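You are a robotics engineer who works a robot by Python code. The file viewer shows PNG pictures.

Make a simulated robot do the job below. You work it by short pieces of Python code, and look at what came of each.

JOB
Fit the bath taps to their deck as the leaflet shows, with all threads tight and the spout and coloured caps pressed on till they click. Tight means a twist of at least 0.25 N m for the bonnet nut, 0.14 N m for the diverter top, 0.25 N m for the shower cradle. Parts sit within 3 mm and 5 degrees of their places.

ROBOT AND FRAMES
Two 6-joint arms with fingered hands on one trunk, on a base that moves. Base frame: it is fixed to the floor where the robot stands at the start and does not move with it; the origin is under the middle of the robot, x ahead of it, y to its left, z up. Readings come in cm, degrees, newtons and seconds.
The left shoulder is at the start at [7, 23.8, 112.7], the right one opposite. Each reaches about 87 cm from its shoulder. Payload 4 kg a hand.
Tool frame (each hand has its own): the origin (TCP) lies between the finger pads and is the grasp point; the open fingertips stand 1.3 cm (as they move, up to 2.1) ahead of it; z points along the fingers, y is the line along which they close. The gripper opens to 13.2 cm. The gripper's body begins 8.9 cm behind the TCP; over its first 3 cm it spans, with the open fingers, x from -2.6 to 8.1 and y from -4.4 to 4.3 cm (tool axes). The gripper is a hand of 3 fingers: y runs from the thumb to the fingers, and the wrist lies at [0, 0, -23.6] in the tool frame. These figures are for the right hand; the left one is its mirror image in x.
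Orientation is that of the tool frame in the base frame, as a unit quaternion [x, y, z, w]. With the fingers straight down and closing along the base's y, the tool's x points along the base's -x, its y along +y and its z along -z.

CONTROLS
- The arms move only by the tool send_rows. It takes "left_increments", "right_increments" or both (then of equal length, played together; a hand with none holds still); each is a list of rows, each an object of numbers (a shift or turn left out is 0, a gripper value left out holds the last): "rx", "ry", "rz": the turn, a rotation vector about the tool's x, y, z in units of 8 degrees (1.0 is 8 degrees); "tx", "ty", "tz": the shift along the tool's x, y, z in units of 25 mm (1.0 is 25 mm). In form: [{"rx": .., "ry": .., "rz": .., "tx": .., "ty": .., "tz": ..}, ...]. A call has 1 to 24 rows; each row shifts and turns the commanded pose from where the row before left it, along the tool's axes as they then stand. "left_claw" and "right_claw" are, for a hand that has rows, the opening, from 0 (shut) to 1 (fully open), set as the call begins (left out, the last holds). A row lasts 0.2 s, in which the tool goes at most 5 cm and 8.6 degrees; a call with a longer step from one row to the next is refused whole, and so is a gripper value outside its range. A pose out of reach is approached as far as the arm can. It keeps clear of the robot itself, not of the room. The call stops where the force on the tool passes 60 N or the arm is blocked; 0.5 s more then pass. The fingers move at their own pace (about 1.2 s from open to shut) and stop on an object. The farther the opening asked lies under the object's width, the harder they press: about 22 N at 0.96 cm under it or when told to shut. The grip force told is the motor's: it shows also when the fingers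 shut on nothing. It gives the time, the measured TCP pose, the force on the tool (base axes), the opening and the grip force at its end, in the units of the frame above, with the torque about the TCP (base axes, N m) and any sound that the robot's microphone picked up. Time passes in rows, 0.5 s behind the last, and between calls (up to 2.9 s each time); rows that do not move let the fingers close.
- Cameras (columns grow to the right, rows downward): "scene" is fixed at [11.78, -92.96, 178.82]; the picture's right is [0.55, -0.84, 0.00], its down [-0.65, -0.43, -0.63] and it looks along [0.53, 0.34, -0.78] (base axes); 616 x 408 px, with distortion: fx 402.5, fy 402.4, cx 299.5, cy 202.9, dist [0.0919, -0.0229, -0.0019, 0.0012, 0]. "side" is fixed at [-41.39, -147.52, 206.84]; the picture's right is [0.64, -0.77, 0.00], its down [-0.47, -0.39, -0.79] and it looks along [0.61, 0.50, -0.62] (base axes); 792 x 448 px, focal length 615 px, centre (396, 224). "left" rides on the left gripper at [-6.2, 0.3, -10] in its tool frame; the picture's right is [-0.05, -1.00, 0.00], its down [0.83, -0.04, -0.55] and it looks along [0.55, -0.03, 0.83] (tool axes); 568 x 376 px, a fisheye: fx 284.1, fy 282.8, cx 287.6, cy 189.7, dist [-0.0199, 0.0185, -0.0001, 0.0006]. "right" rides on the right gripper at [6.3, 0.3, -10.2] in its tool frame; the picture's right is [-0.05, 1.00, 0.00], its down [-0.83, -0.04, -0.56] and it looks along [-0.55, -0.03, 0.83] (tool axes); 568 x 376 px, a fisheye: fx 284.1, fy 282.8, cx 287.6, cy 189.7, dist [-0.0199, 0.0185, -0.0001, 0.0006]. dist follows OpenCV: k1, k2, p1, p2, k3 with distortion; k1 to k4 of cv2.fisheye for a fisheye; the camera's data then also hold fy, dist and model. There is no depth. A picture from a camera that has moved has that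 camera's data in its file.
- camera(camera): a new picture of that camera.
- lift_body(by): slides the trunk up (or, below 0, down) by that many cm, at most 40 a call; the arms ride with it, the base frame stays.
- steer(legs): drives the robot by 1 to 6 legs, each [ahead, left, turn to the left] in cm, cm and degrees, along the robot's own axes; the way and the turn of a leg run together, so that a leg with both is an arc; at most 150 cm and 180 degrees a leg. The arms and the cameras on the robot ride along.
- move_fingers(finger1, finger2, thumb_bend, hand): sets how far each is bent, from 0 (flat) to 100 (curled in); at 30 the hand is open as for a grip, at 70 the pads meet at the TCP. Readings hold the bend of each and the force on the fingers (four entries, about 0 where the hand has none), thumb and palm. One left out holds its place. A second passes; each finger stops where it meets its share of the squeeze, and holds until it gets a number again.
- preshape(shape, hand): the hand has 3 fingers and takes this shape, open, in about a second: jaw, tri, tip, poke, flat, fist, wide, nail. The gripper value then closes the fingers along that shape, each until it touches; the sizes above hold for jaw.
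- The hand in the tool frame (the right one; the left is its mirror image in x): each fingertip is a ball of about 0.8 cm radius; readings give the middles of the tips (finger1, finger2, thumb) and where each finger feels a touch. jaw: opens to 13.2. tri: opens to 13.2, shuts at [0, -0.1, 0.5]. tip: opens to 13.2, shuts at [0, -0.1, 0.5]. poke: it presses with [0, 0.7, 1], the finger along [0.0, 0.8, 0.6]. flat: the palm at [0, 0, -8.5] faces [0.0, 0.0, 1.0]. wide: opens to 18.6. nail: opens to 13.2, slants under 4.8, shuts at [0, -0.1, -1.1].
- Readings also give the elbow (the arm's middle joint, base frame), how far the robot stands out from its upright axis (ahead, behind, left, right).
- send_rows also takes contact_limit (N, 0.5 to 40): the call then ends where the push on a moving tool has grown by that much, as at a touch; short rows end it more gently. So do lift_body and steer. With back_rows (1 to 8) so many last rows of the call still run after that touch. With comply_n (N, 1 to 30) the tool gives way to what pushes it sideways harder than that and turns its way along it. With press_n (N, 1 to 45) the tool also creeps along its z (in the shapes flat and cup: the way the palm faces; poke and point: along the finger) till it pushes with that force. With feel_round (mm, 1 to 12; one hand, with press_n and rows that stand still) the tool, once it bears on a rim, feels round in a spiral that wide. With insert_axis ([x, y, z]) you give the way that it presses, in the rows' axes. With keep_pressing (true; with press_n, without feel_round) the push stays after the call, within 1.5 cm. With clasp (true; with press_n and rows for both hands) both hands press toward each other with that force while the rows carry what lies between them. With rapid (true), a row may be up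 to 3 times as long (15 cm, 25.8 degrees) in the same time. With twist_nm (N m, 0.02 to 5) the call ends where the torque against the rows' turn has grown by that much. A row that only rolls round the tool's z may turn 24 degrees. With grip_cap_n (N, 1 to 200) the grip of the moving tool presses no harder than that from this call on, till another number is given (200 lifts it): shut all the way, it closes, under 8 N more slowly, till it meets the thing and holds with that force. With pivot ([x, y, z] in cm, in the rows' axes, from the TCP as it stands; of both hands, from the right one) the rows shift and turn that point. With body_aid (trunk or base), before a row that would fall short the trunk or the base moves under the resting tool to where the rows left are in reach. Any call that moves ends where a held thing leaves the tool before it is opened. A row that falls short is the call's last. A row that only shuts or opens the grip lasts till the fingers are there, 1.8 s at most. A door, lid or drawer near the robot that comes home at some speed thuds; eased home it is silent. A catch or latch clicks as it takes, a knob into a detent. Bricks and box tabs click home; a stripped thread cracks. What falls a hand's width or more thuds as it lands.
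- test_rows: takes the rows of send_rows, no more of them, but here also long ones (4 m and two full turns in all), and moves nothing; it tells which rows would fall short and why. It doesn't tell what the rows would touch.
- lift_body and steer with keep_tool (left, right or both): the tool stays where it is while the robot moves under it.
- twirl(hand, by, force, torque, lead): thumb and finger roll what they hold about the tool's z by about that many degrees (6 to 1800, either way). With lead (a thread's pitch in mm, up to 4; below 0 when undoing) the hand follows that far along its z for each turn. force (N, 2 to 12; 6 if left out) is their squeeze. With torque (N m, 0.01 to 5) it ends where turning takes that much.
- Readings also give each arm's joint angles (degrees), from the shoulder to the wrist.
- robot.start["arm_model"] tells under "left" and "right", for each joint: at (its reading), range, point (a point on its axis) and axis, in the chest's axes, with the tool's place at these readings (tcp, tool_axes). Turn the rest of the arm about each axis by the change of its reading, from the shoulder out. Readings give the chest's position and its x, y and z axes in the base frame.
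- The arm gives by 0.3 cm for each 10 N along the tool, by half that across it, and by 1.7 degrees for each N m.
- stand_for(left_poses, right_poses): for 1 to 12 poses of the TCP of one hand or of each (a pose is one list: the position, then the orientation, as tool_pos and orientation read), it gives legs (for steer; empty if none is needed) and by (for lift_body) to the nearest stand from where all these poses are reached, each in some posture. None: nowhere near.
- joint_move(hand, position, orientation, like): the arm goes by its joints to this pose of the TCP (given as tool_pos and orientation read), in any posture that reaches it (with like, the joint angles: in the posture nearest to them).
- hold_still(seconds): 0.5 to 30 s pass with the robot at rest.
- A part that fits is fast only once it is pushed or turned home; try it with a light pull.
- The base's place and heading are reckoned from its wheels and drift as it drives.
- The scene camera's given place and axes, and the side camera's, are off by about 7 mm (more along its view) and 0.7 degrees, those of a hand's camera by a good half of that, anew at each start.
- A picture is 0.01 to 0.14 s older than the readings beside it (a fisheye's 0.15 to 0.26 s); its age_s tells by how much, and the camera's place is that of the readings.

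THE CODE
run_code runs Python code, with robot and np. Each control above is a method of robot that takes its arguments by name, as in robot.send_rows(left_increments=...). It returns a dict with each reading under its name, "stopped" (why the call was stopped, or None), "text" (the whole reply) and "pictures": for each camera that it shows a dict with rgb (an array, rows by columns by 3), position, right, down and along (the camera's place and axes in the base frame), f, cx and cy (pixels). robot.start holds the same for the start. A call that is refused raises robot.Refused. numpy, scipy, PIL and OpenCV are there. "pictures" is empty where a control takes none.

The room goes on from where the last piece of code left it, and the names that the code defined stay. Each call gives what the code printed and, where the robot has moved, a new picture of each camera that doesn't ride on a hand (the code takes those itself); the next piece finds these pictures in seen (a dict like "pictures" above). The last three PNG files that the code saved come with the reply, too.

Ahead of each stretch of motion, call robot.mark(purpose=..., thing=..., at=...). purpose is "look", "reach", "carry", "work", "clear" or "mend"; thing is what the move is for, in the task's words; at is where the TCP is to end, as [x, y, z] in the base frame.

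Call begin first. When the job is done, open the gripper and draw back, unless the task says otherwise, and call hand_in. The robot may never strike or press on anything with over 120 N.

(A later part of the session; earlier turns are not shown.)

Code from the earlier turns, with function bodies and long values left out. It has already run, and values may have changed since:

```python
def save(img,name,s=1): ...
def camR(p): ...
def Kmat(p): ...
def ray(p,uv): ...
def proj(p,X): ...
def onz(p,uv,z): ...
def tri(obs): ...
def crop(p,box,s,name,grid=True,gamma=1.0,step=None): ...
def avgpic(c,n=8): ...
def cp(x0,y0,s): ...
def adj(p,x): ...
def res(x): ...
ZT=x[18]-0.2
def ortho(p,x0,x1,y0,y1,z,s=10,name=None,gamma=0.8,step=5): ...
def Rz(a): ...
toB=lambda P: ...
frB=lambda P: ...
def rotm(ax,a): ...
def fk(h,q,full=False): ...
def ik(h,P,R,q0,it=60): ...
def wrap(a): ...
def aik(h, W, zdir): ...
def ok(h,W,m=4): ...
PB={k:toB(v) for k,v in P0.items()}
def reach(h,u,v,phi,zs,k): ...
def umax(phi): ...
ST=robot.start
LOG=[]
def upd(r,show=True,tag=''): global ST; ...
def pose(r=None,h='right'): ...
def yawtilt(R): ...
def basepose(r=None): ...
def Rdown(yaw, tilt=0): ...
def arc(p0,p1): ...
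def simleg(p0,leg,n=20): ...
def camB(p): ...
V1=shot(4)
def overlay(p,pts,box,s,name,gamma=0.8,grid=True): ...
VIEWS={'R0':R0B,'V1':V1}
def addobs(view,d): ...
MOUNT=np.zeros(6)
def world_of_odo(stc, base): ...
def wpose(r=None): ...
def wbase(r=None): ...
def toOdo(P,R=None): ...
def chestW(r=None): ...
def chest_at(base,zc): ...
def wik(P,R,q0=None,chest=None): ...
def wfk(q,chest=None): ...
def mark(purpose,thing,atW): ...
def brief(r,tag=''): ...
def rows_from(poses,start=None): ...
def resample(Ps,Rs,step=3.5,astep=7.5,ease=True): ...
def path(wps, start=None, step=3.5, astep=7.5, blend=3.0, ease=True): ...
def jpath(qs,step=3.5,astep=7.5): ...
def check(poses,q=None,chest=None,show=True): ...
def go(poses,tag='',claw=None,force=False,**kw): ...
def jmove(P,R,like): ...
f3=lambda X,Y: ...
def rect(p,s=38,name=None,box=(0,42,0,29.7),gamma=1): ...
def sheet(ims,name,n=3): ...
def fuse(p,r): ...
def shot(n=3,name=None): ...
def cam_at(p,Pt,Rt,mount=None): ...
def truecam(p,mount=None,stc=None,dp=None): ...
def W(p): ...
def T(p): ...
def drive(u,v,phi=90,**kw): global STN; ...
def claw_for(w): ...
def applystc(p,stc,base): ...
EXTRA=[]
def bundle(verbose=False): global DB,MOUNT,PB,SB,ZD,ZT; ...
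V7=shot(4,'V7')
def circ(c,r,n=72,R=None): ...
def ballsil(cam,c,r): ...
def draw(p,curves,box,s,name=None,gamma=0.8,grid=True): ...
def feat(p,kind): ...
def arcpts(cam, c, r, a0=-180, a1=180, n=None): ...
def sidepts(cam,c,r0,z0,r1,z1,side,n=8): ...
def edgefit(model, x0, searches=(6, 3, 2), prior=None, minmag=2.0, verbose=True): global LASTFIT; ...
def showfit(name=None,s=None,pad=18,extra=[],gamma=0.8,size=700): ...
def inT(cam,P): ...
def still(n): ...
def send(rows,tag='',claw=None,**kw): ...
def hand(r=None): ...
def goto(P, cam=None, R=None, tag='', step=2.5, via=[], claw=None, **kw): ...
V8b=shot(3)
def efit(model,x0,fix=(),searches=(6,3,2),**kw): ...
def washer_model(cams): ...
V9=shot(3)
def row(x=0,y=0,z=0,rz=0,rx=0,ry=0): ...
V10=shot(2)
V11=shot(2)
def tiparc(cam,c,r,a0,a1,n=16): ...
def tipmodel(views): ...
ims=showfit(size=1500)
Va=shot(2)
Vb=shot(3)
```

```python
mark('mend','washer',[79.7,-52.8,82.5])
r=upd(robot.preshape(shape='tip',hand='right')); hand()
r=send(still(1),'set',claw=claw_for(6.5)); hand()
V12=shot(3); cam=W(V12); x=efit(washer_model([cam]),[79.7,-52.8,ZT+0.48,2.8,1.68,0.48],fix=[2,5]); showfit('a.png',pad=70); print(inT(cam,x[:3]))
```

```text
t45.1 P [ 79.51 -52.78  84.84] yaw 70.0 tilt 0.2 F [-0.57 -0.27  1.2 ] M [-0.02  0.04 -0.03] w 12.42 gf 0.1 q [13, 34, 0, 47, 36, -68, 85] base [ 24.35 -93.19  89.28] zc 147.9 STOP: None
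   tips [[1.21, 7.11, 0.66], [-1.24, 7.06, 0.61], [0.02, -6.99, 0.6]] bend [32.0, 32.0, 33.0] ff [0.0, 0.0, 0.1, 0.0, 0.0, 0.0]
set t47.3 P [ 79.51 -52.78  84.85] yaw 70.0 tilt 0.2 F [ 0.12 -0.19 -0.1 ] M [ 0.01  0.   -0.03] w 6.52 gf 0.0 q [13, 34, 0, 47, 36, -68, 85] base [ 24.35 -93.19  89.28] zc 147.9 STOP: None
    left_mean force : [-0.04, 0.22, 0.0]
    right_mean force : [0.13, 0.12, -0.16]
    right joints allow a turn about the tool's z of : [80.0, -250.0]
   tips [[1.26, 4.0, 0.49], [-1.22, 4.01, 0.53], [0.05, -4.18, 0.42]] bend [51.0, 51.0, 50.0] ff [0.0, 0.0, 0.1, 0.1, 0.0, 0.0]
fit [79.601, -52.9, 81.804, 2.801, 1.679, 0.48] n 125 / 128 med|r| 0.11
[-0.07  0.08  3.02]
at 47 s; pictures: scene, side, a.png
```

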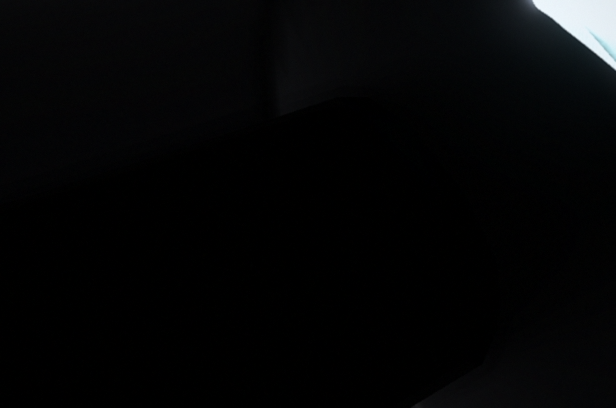

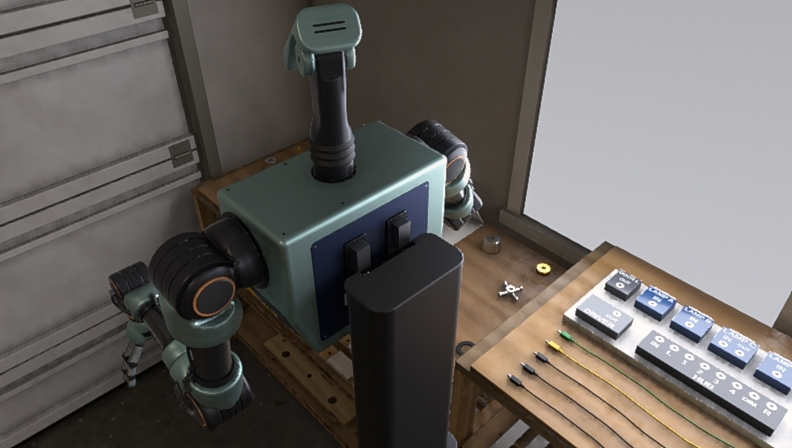

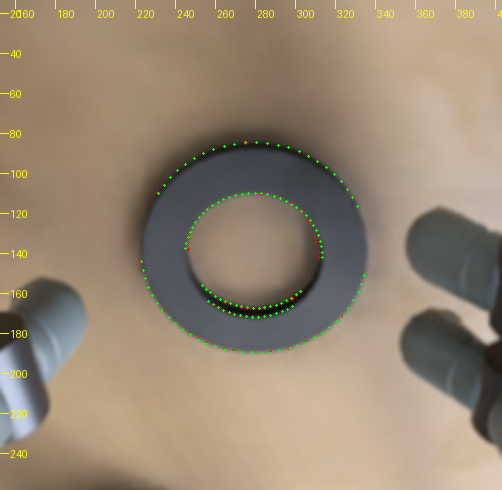

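```python
mark('reach','washer',[79.6,-52.9,82.6])
r=send([row(-0.1,0,0.9),row(-0.05,0,0.7),row(0,0,0.35)]+still(5),'down',press_n=3); hand()
r=send(still(1),'pinch',claw=0,press_n=2,grip_cap_n=4); hand()
Va=shot(2); crop(Va,(150,60,420,280),4,'a.png')
```

```text
down t49.3 P [ 79.5  -52.89  82.49] yaw 69.9 tilt 0.2 F [ 0.56 -0.43  4.4 ] M [-0.   -0.15 -0.03] w 6.52 gf 0.0 q [18, 32, 0, 38, 34, -63, 81] base [ 24.35 -93.19  89.28] zc 147.9 STOP: None
    left_mean force : [0.09, -0.06, -0.03]
    right_mean force : [0.04, -0.49, 3.36]
    right_touch : [[1.25, 4.26, 1.53], [-1.11, 4.24, 1.58], None]
    right joints allow a turn about the tool's z of : [90.0, -250.0]
   tips [[1.26, 4.0, 0.49], [-1.24, 4.14, 0.45], [0.05, -4.18, 0.42]] bend [50.0, 50.0, 51.0] ff [3.8, 0.8, 0.0, 0.1, 0.0, 0.0]
pinch t50.8 P [ 79.54 -52.93  82.52] yaw 69.9 tilt 0.3 F [ 0.87 -0.49  0.5 ] M [-0.06 -0.02  0.05] w 4.66 gf 4.1 q [17, 32, 0, 38, 35, -63, 81] base [ 24.35 -93.19  89.28] zc 148.0 STOP: None
    right_touch : [[0.99, 2.8, 0.88], [-0.81, 2.92, 0.94], [0.03, -2.46, 0.92]]
    right joints allow a turn about the tool's z of : [90.0, -250.0]
   tips [[1.21, 3.28, 0.58], [-1.18, 3.2, 0.53], [-0.02, -3.02, 0.38]] bend [55.0, 55.0, 57.0] ff [2.0, 1.9, 0.0, 0.0, 2.8, 0.0]
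at 51 s; pictures: scene, side, a.png
```

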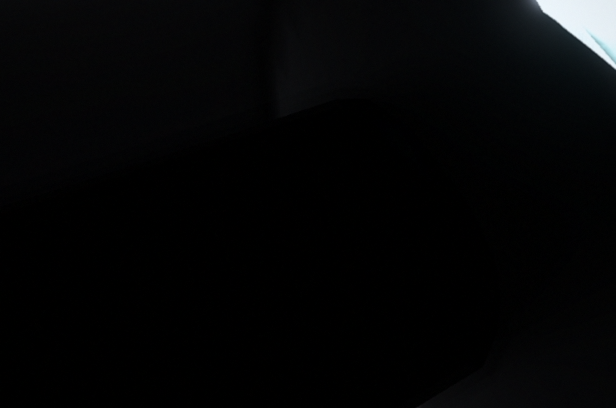

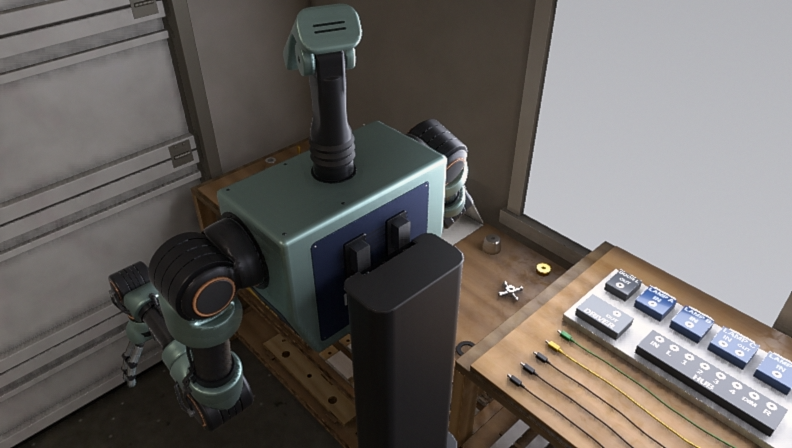

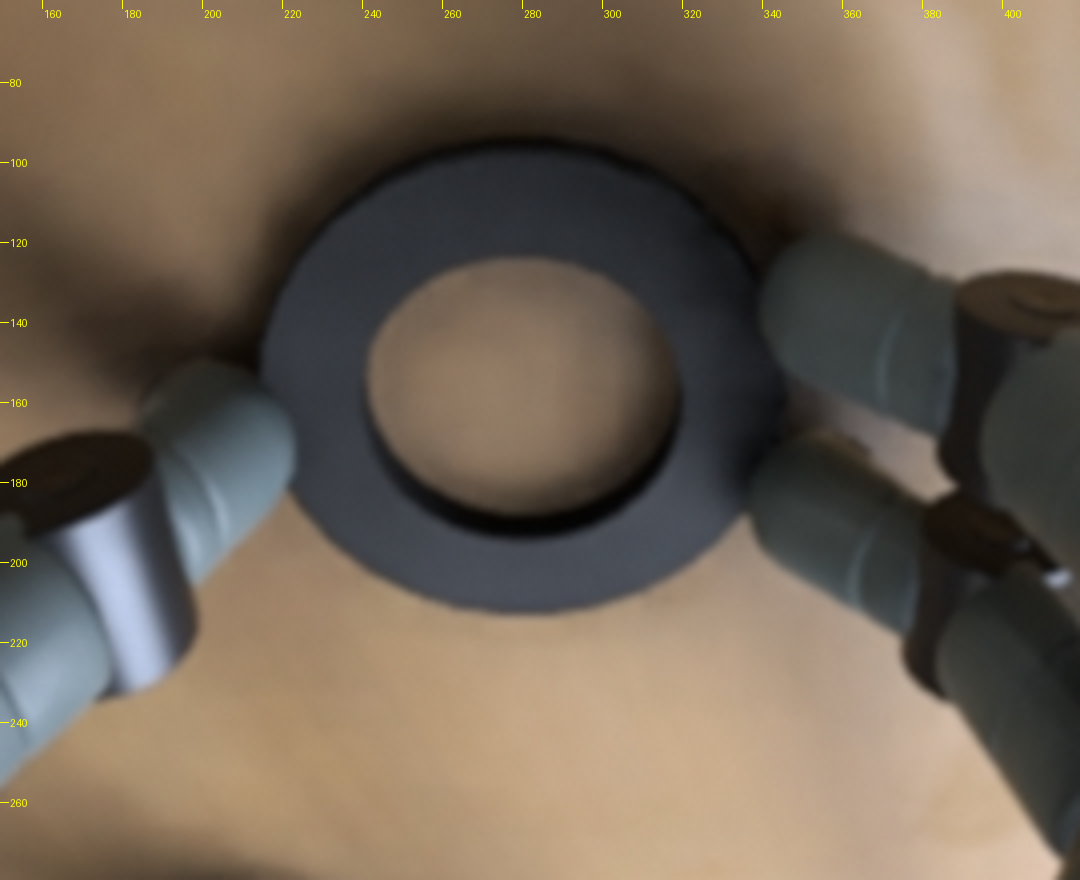

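```python
mark('carry','washer',[61.84,-44.26,85.7])
r=send([row(z=-0.3),row(z=-0.5),row(z=-0.6)],'lift'); hand()
Vb=shot(2); crop(Vb,(150,60,420,280),4,'a.png')
```

```text
lift t51.9 P [ 79.43 -52.86  83.49] yaw 69.9 tilt 0.3 F [-0.93 -0.62  0.4 ] M [0.   0.   0.02] w 2.74 gf 0.1 q [15, 33, 0, 43, 36, -65, 83] base [ 24.35 -93.19  89.28] zc 148.0 STOP: stopped in row 3 (right hand): the held thing left the tool; the commanded pose is now the measured one
    right joints allow a turn about the tool's z of : [90.0, -250.0]
    stopped in row 3 (right hand) : the held thing left the tool; the commanded pose is now the measured one
   tips [[1.19, 2.51, 0.55], [-1.24, 2.39, 0.64], [-0.03, -2.1, 0.42]] bend [60.0, 60.0, 63.0] ff [0.0, 0.1, 0.1, 0.1, 0.1, 0.0]
at 53 s; pictures: scene, side, a.png
```

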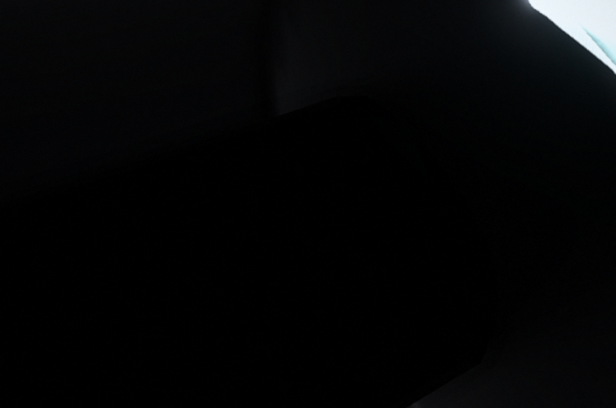

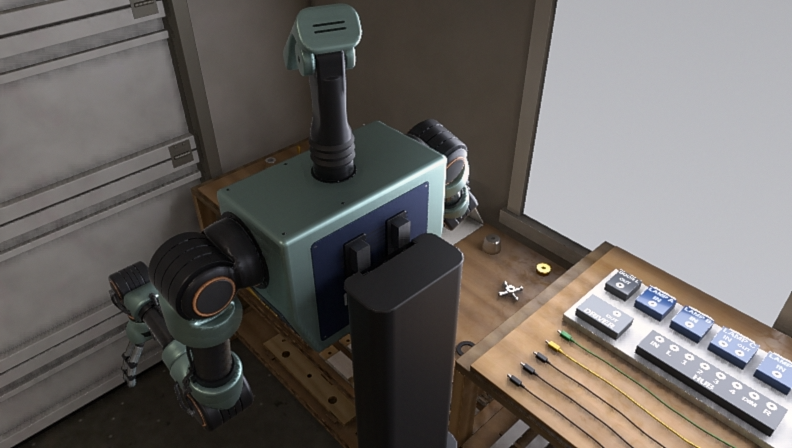

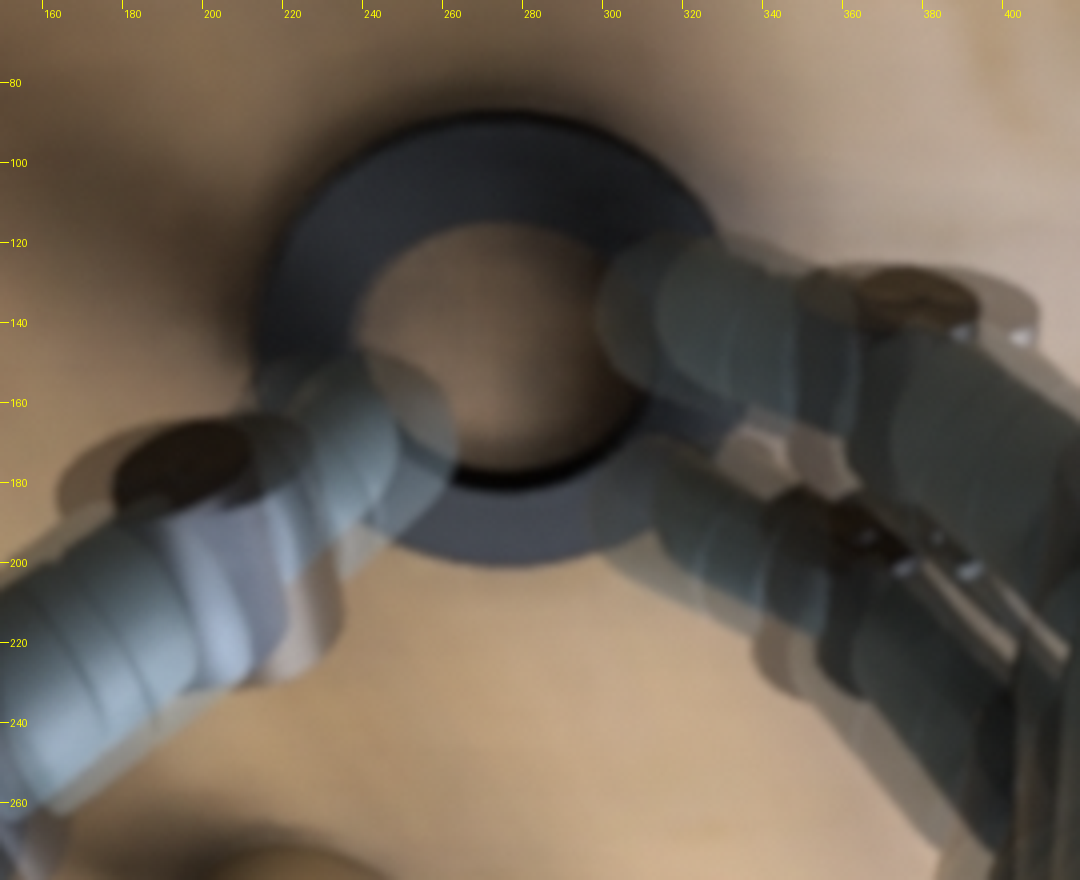

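```python
Vc=shot(3)
print(ST['right_fingertips'])
ims=[crop(p,(300,100,540,260),3,None) for p in (V1,V7,V11,V12,Va,Vc)]
sheet(ims,'a.png',2)
ims=[crop(p,(40,130,280,290),3,None) for p in (V1,V7,V11,V12,Va,Vc)]
sheet(ims,'b.png',2)
crop(V1,(470,100,568,200),12,'c.png')
```

```text
[[1.19, 2.51, 0.55], [-1.24, 2.39, 0.64], [-0.03, -2.1, 0.42]]
at 53 s; pictures: a.png, b.png, c.png
```

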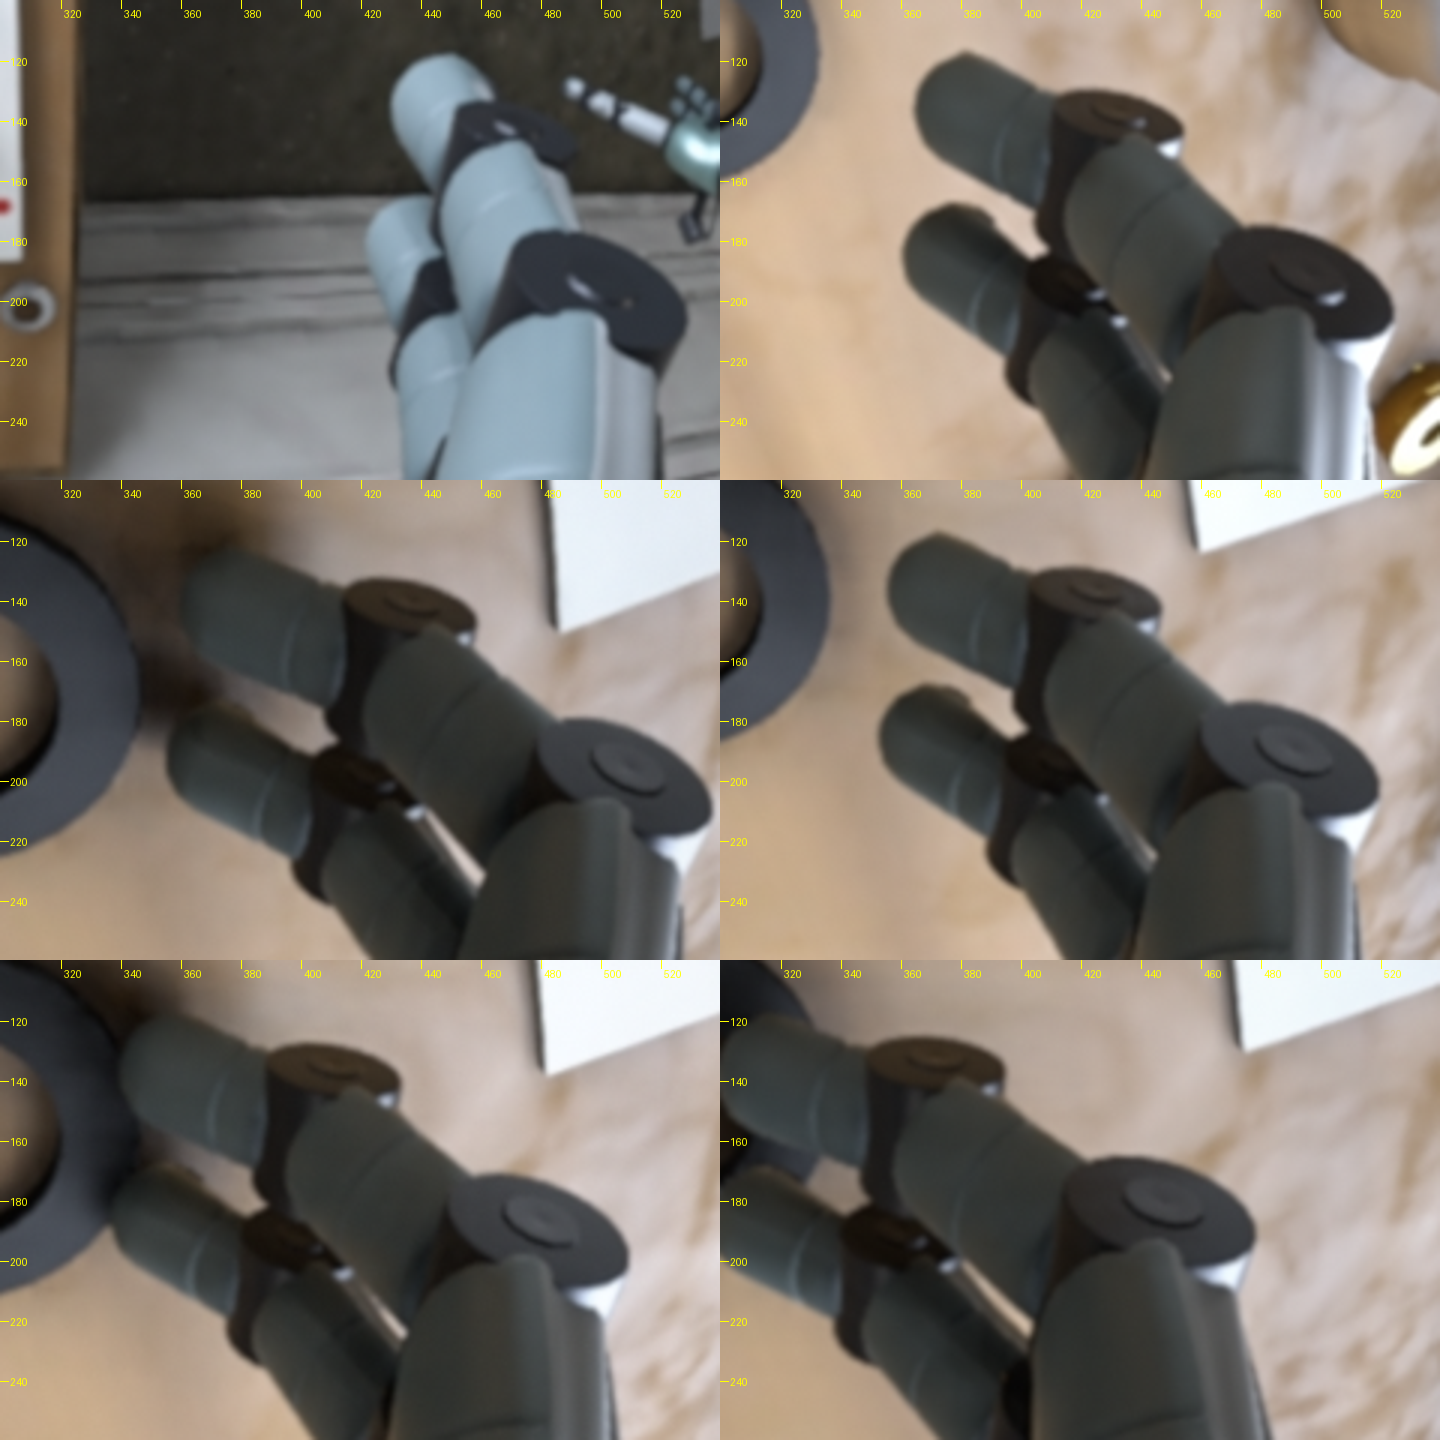

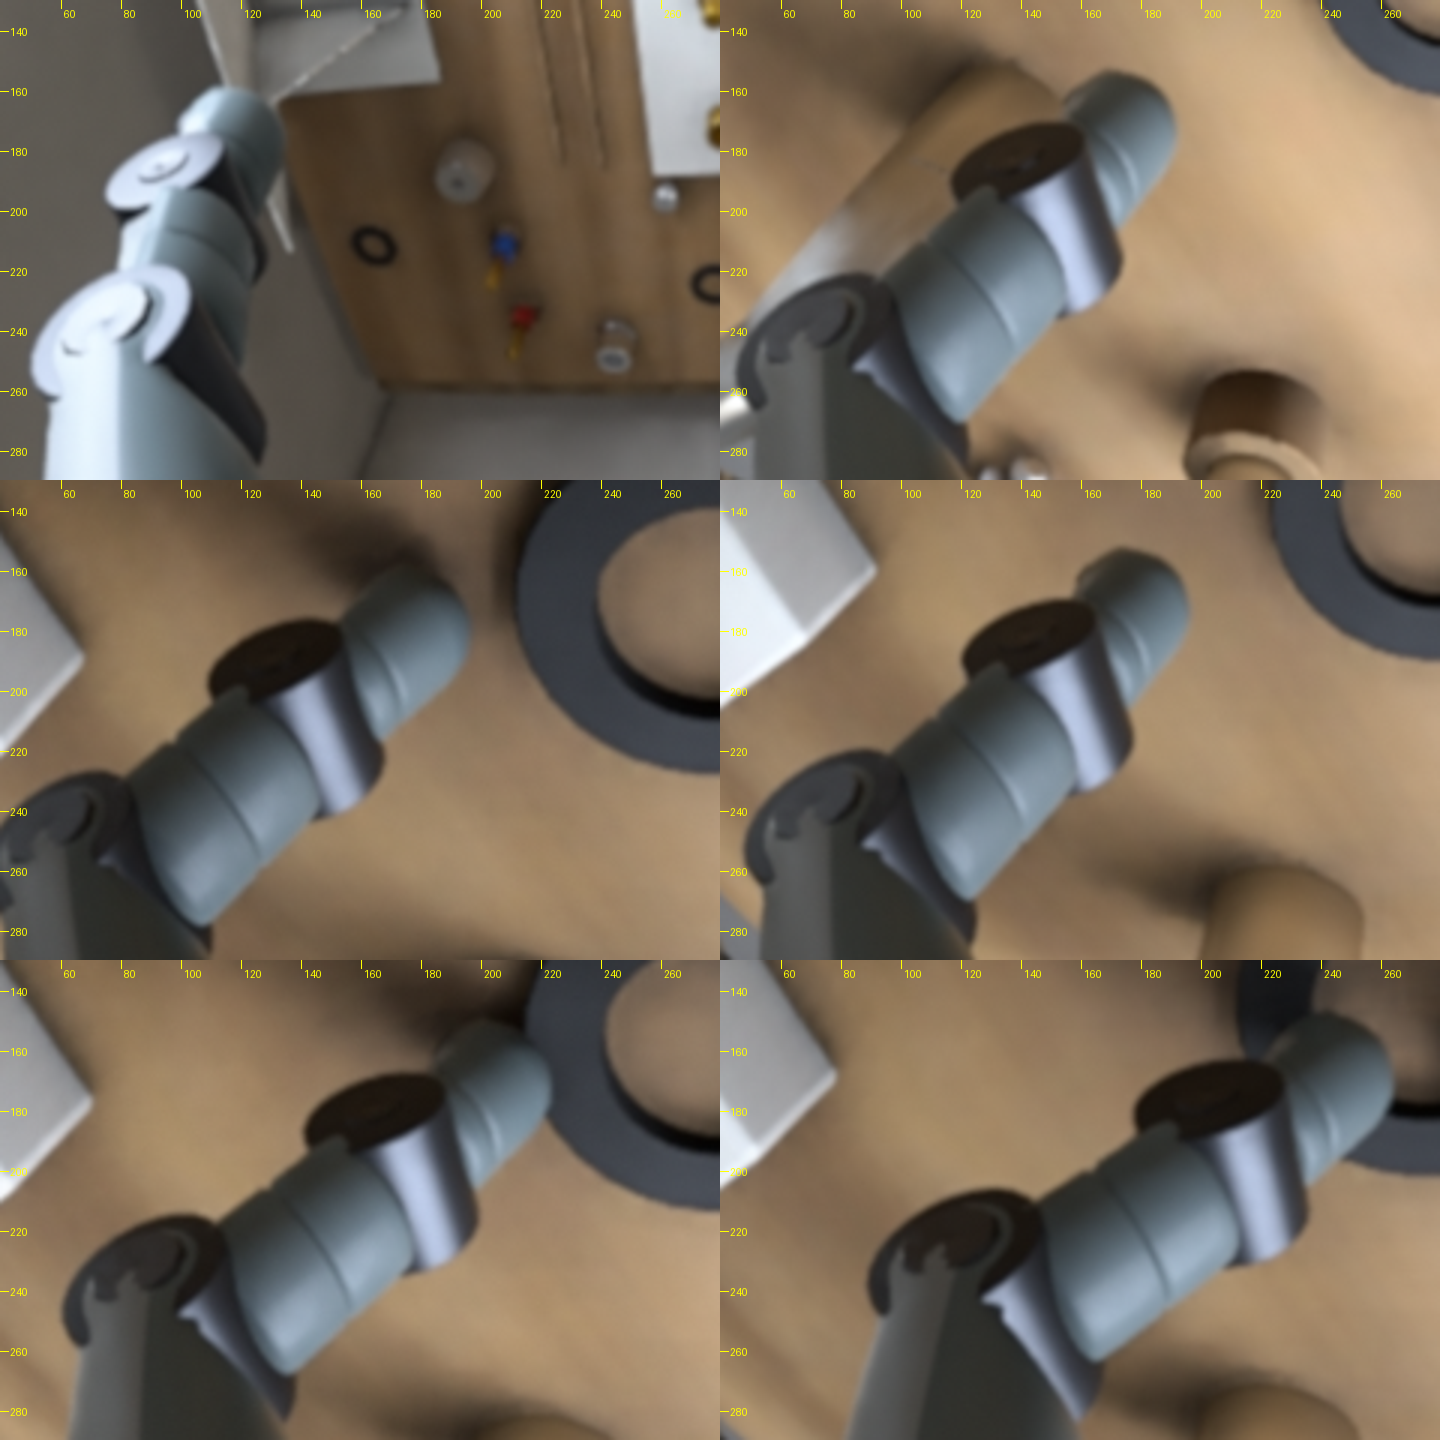

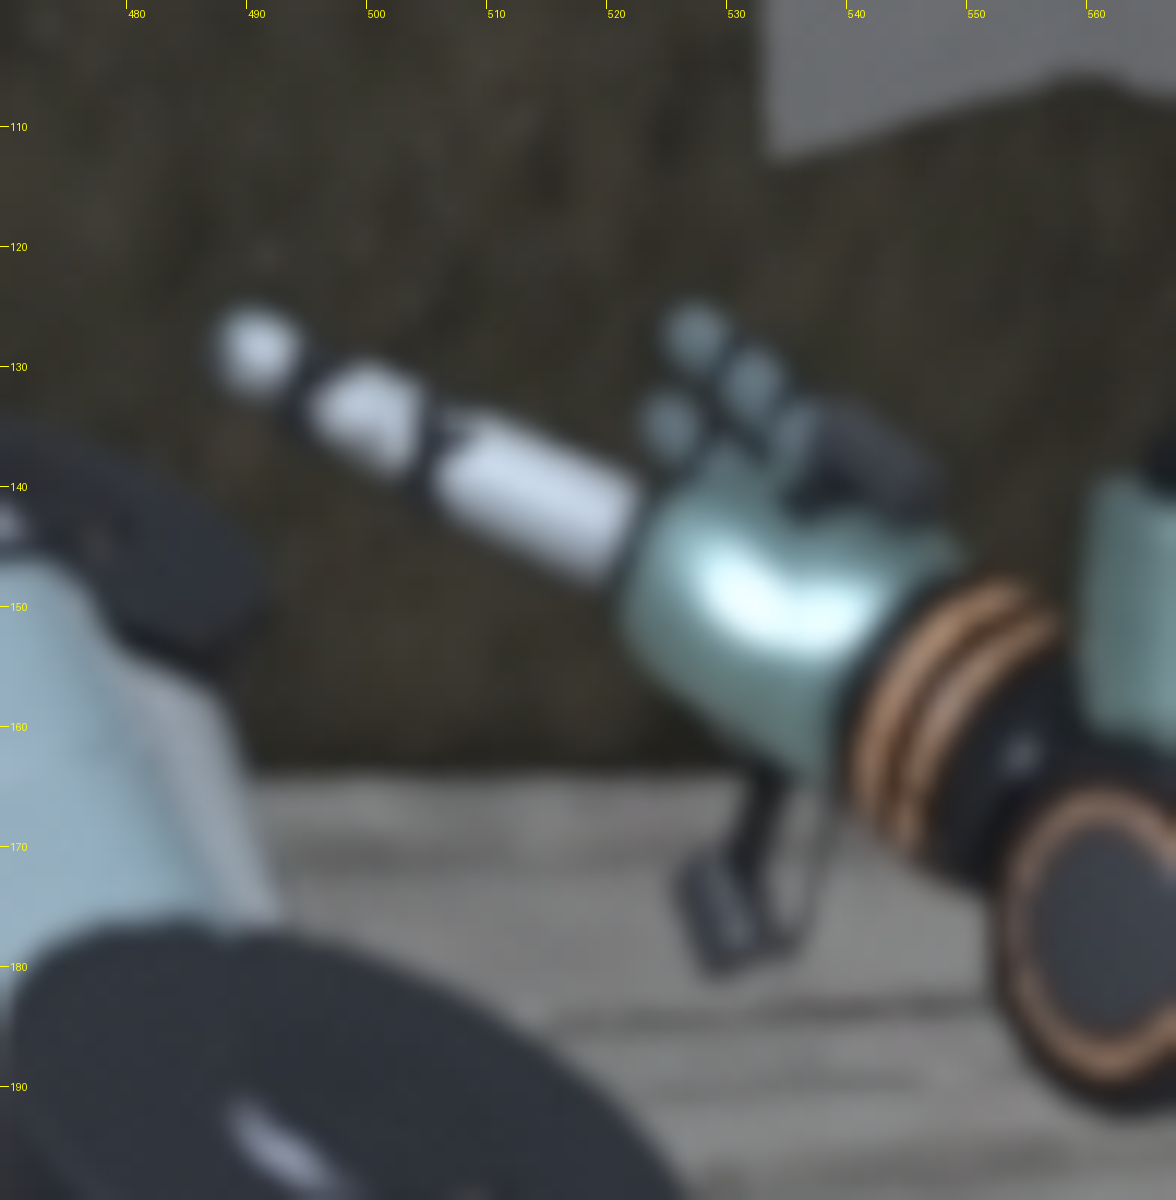

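```python
def onx(cam,uv,x0):
    d=ray(cam,uv); return cam['position']+d*(x0-cam['position'][0])/d[0]
for nm,p,dip,pip in [('open',V1,(471,144),(498,198)),('n7.2',V7,(432,139),(494,193)),('n6.4',V11,(435.5,142),(501,198)),('t6.5',V12,(425,139),(490,192)),('t4.7',Va,(410.5,136),(478,190))]:
    for x0 in (2.2,):
        a=onx(T(p),dip,x0); b=onx(T(p),pip,x0+0.1); t=p['tips'][0]
        print(nm,'tip',t[1:],'dip',a[1:],'pip',b[1:],'len %.2f %.2f'%(np.linalg.norm(t[1:]-a[1:]),np.linalg.norm(a[1:]-b[1:])),'slant %.0f %.0f'%(np.degrees(np.arctan2(a[1]-t[1],t[2]-a[2])),np.degrees(np.arctan2(b[1]-a[1],a[2]-b[2]))))
cam=W(Va); x=efit(washer_model([cam]),[79.6,-52.9,ZT+0.48,2.8,1.68,0.48],fix=[2,5]); print(inT(cam,x[:3]))
for r in LOG[-12:]:
    print(r['time'],r['right_gripper_width'],r['right_fingertips'],r.get('right_touch'),wpose(r)[0])
```

```text
open tip [7.45 0.53] dip [ 6.66 -2.25] pip [ 5.47 -5.39] len 2.89 3.35 slant -16 -21
n7.2 tip [4.37 0.45] dip [ 5.26 -1.92] pip [ 5.49 -5.18] len 2.53 3.26 slant 20 4
n6.4 tip [ 4.02 -0.01] dip [ 5.27 -2.16] pip [ 5.57 -5.39] len 2.48 3.25 slant 30 5
t6.5 tip [4.   0.49] dip [ 4.99 -1.93] pip [ 5.39 -5.13] len 2.62 3.22 slant 22 7
t4.7 tip [3.28 0.58] dip [ 4.55 -1.71] pip [ 5.07 -5.02] len 2.62 3.36 slant 29 9
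fit [79.753, -52.938, 81.804, 2.789, 1.672, 0.48] n 120 / 128 med|r| 0.13
[0.09 0.16 0.75]
33.2 6.79 [[1.23, 3.74, 0.23], [-1.3, 3.84, 0.35], [-0.08, -3.7, 0.22]] None [ 83.44 -61.68  83.66]
34.6 6.47 [[1.17, 3.81, 0.02], [-1.24, 3.77, 0.02], [-0.05, -3.9, -0.09]] None [ 83.38 -61.87  83.43]
37.2 6.42 [[1.19, 4.02, -0.01], [-1.25, 4.0, 0.04], [0.01, -4.06, -0.03]] None [ 79.7  -52.84  84.46]
39.0 6.42 [[1.19, 4.02, -0.01], [-1.25, 4.0, 0.04], [0.01, -4.06, -0.03]] None [ 79.68 -52.61  82.51]
40.6 6.39 [[1.19, 4.02, -0.01], [-1.25, 4.0, 0.04], [0.01, -4.06, -0.03]] [[1.14, 3.98, 0.86], [-1.21, 4.0, 0.95], [-0.06, -4.39, 0.94]] [ 79.73 -52.47  82.06]
42.5 1.94 [[1.12, 1.4, -1.02], [-1.17, 1.45, -1.11], [0.03, -2.03, -1.11]] None [ 79.54 -52.74  81.94]
44.2 0.0 [[1.17, 0.32, -1.22], [-1.19, 0.3, -1.27], [0.03, -0.66, -1.24]] None [ 79.69 -52.89  84.86]
45.1 12.42 [[1.21, 7.11, 0.66], [-1.24, 7.06, 0.61], [0.02, -6.99, 0.6]] None [ 79.51 -52.78  84.84]
47.3 6.52 [[1.26, 4.0, 0.49], [-1.22, 4.01, 0.53], [0.05, -4.18, 0.42]] None [ 79.51 -52.78  84.85]
49.3 6.52 [[1.26, 4.0, 0.49], [-1.24, 4.14, 0.45], [0.05, -4.18, 0.42]] [[1.25, 4.26, 1.53], [-1.11, 4.24, 1.58], None] [ 79.5  -52.89  82.49]
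50.8 4.66 [[1.21, 3.28, 0.58], [-1.18, 3.2, 0.53], [-0.02, -3.02, 0.38]] [[0.99, 2.8, 0.88], [-0.81, 2.92, 0.94], [0.03, -2.46, 0.92]] [ 79.54 -52.93  82.52]
51.9 2.74 [[1.19, 2.51, 0.55], [-1.24, 2.39, 0.64], [-0.03, -2.1, 0.42]] None [ 79.43 -52.86  83.49]
at 53 s; pictures: none, as the robot has not moved
```

```python
mark('mend','washer',[79.7,-52.9,81.5])
r=send([row(z=-0.9)],'up',claw=claw_for(5))
r=upd(robot.preshape(shape='nail',hand='right'))
r=send(still(1),'set',claw=claw_for(5.6)); hand()
V13=shot(2); cam=W(V13); x=efit(washer_model([cam]),[79.6,-52.9,ZT+0.48,2.8,1.68,0.48],fix=[2,5],searches=(10,5,3,2)); showfit('a.png',pad=70); print(inT(cam,x[:3]))
```

```text
up t53.5 P [ 79.61 -53.07  84.43] yaw 69.9 tilt 0.1 F [1.1  0.04 0.6 ] M [-0.01 -0.01  0.01] w 4.81 gf 0.1 q [14, 34, 0, 46, 36, -67, 85] base [ 24.35 -93.19  89.28] zc 148.0 STOP: None
    right joints allow a turn about the tool's z of : [80.0, -250.0]
 t54.4 P [ 79.59 -53.05  84.42] yaw 69.9 tilt 0.1 F [-0.47 -0.26  0.  ] M [-0.01  0.01  0.  ] w 13.12 gf 0.0 q [14, 34, 0, 46, 36, -67, 84] base [ 24.35 -93.19  89.28] zc 148.0 STOP: None
set t56.4 P [ 79.59 -53.05  84.42] yaw 69.9 tilt 0.1 F [ 1.35 -0.33  0.2 ] M [ 0.02 -0.01 -0.03] w 5.69 gf 0.0 q [14, 34, 0, 46, 36, -67, 84] base [ 24.35 -93.19  89.28] zc 148.0 STOP: None
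    left_mean force : [-0.04, -0.05, 0.09]
    right_mean force : [-0.18, -0.14, 0.04]
    right joints allow a turn about the tool's z of : [80.0, -250.0]
   tips [[1.14, 3.43, -0.61], [-1.16, 3.55, -0.6], [-0.02, -3.66, -0.31]] bend [56.0, 56.0, 42.0] ff [0.0, 0.0, 0.0, 0.1, 0.1, 0.1]
fit [79.49, -52.88, 81.804, 2.808, 1.683, 0.48] n 120 / 128 med|r| 0.11
[ 0.17 -0.11  2.6 ]
at 56 s; pictures: scene, side, a.png
```

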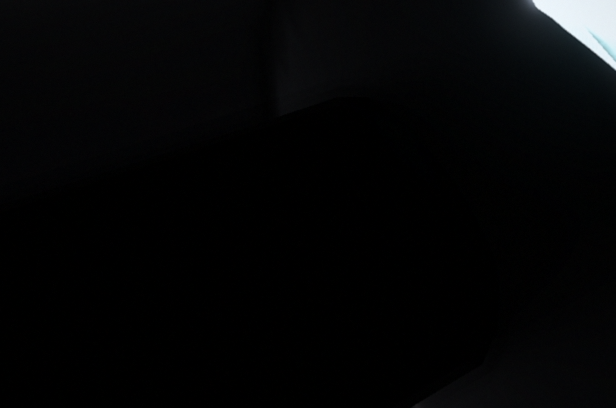

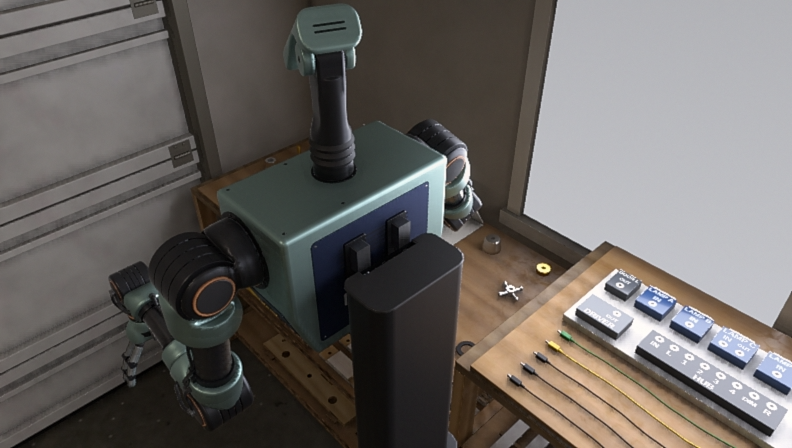

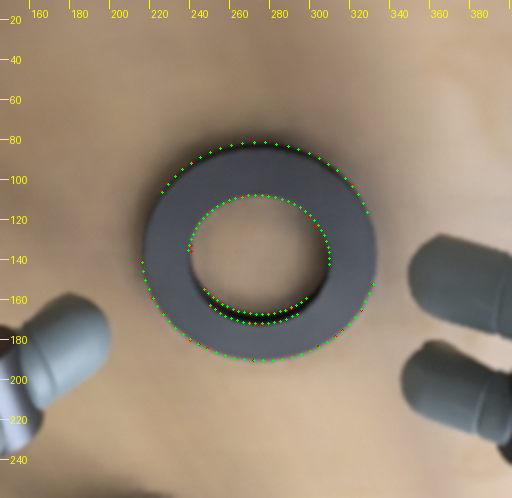

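```python
mark('reach','washer',[79.5,-52.9,81.5])
r=send([row(0.05,-0.06,1.0),row(0.0,-0.05,0.8),row(0,0,0.45)]+still(5),'down',press_n=4); hand()
Va=shot(2); cam=W(Va); x=efit(washer_model([cam]),x,fix=[2,5]); print(inT(cam,x[:3])); crop(Va,(120,60,460,280),4,'a.png')
```

```text
down t58.2 P [ 79.32 -52.84  81.55] yaw 70.0 tilt 0.3 F [0.32 0.65 4.7 ] M [0.03 0.1  0.  ] w 5.54 gf 0.0 q [21, 31, 0, 31, 34, -60, 78] base [ 24.35 -93.19  89.28] zc 147.9 STOP: None
    left_mean force : [0.07, 0.02, 0.15]
    right_mean force : [0.08, 0.07, 1.99]
    right_touch : [None, [-1.08, 3.43, 0.35], [0.03, -3.45, 0.42]]
    right joints allow a turn about the tool's z of : [90.0, -250.0]
   tips [[1.25, 3.56, -0.58], [-1.15, 3.58, -0.63], [0.03, -3.73, -0.67]] bend [55.0, 55.0, 42.0] ff [0.0, 0.7, 0.1, 0.1, 3.6, 0.0]
fit [79.425, -52.784, 81.804, 2.797, 1.673, 0.48] n 121 / 128 med|r| 0.20
[ 0.12  0.02 -0.35]
at 58 s; pictures: scene, side, a.png
```

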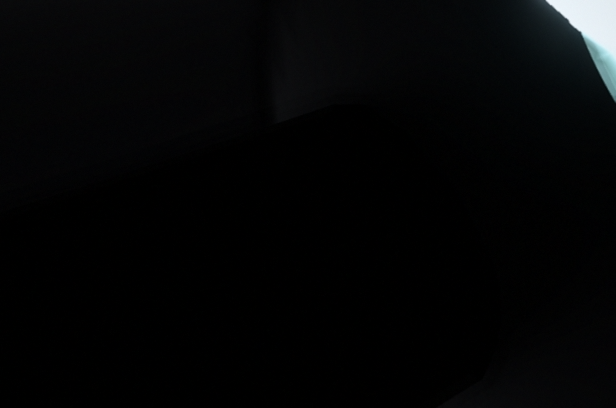

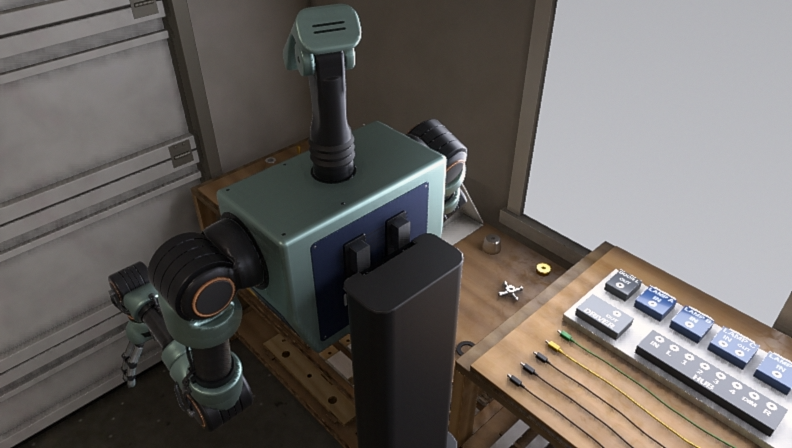

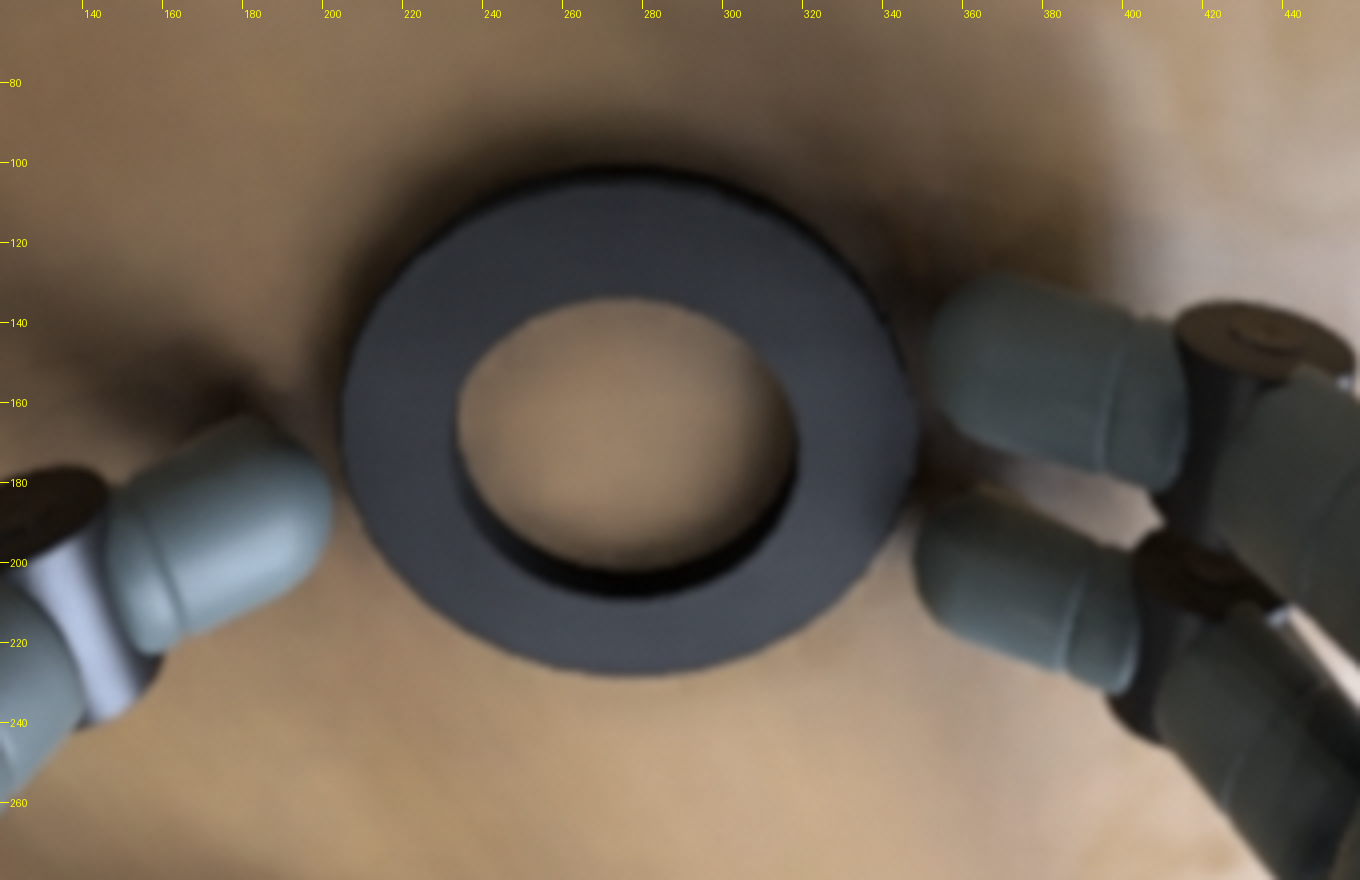

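```python
r=send(still(8),'narrow',claw=claw_for(4.9),press_n=5); hand()
Va=shot(1); cam=W(Va); x=efit(washer_model([cam]),x,fix=[2,5]); print(inT(cam,x[:3])); crop(Va,(120,60,460,280),4,'a.png')
```

```text
narrow t61.7 P [ 79.47 -52.97  81.1 ] yaw 70.0 tilt 0.1 F [ 0.79 -1.41  3.3 ] M [ 0.03 -0.13 -0.04] w 4.97 gf 1.3 q [22, 30, 0, 28, 33, -58, 78] base [ 24.35 -93.19  89.28] zc 147.9 STOP: None
    left_mean force : [0.01, 0.02, -0.1]
    right_mean force : [0.25, -1.11, 4.2]
    right_touch : [[1.23, 2.82, -0.31], [-0.99, 2.82, -0.31], [0.07, -2.51, -0.7]]
    right joints allow a turn about the tool's z of : [90.0, -250.0]
   tips [[1.25, 3.3, -0.92], [-1.16, 3.14, -0.97], [-0.04, -3.27, -1.06]] bend [58.0, 59.0, 42.0] ff [3.5, 1.4, 0.1, 0.1, 1.2, 0.1]
fit [79.516, -52.873, 81.804, 2.83, 1.686, 0.48] n 122 / 128 med|r| 0.20
[ 0.09  0.02 -0.72]
at 62 s; pictures: scene, side, a.png
```

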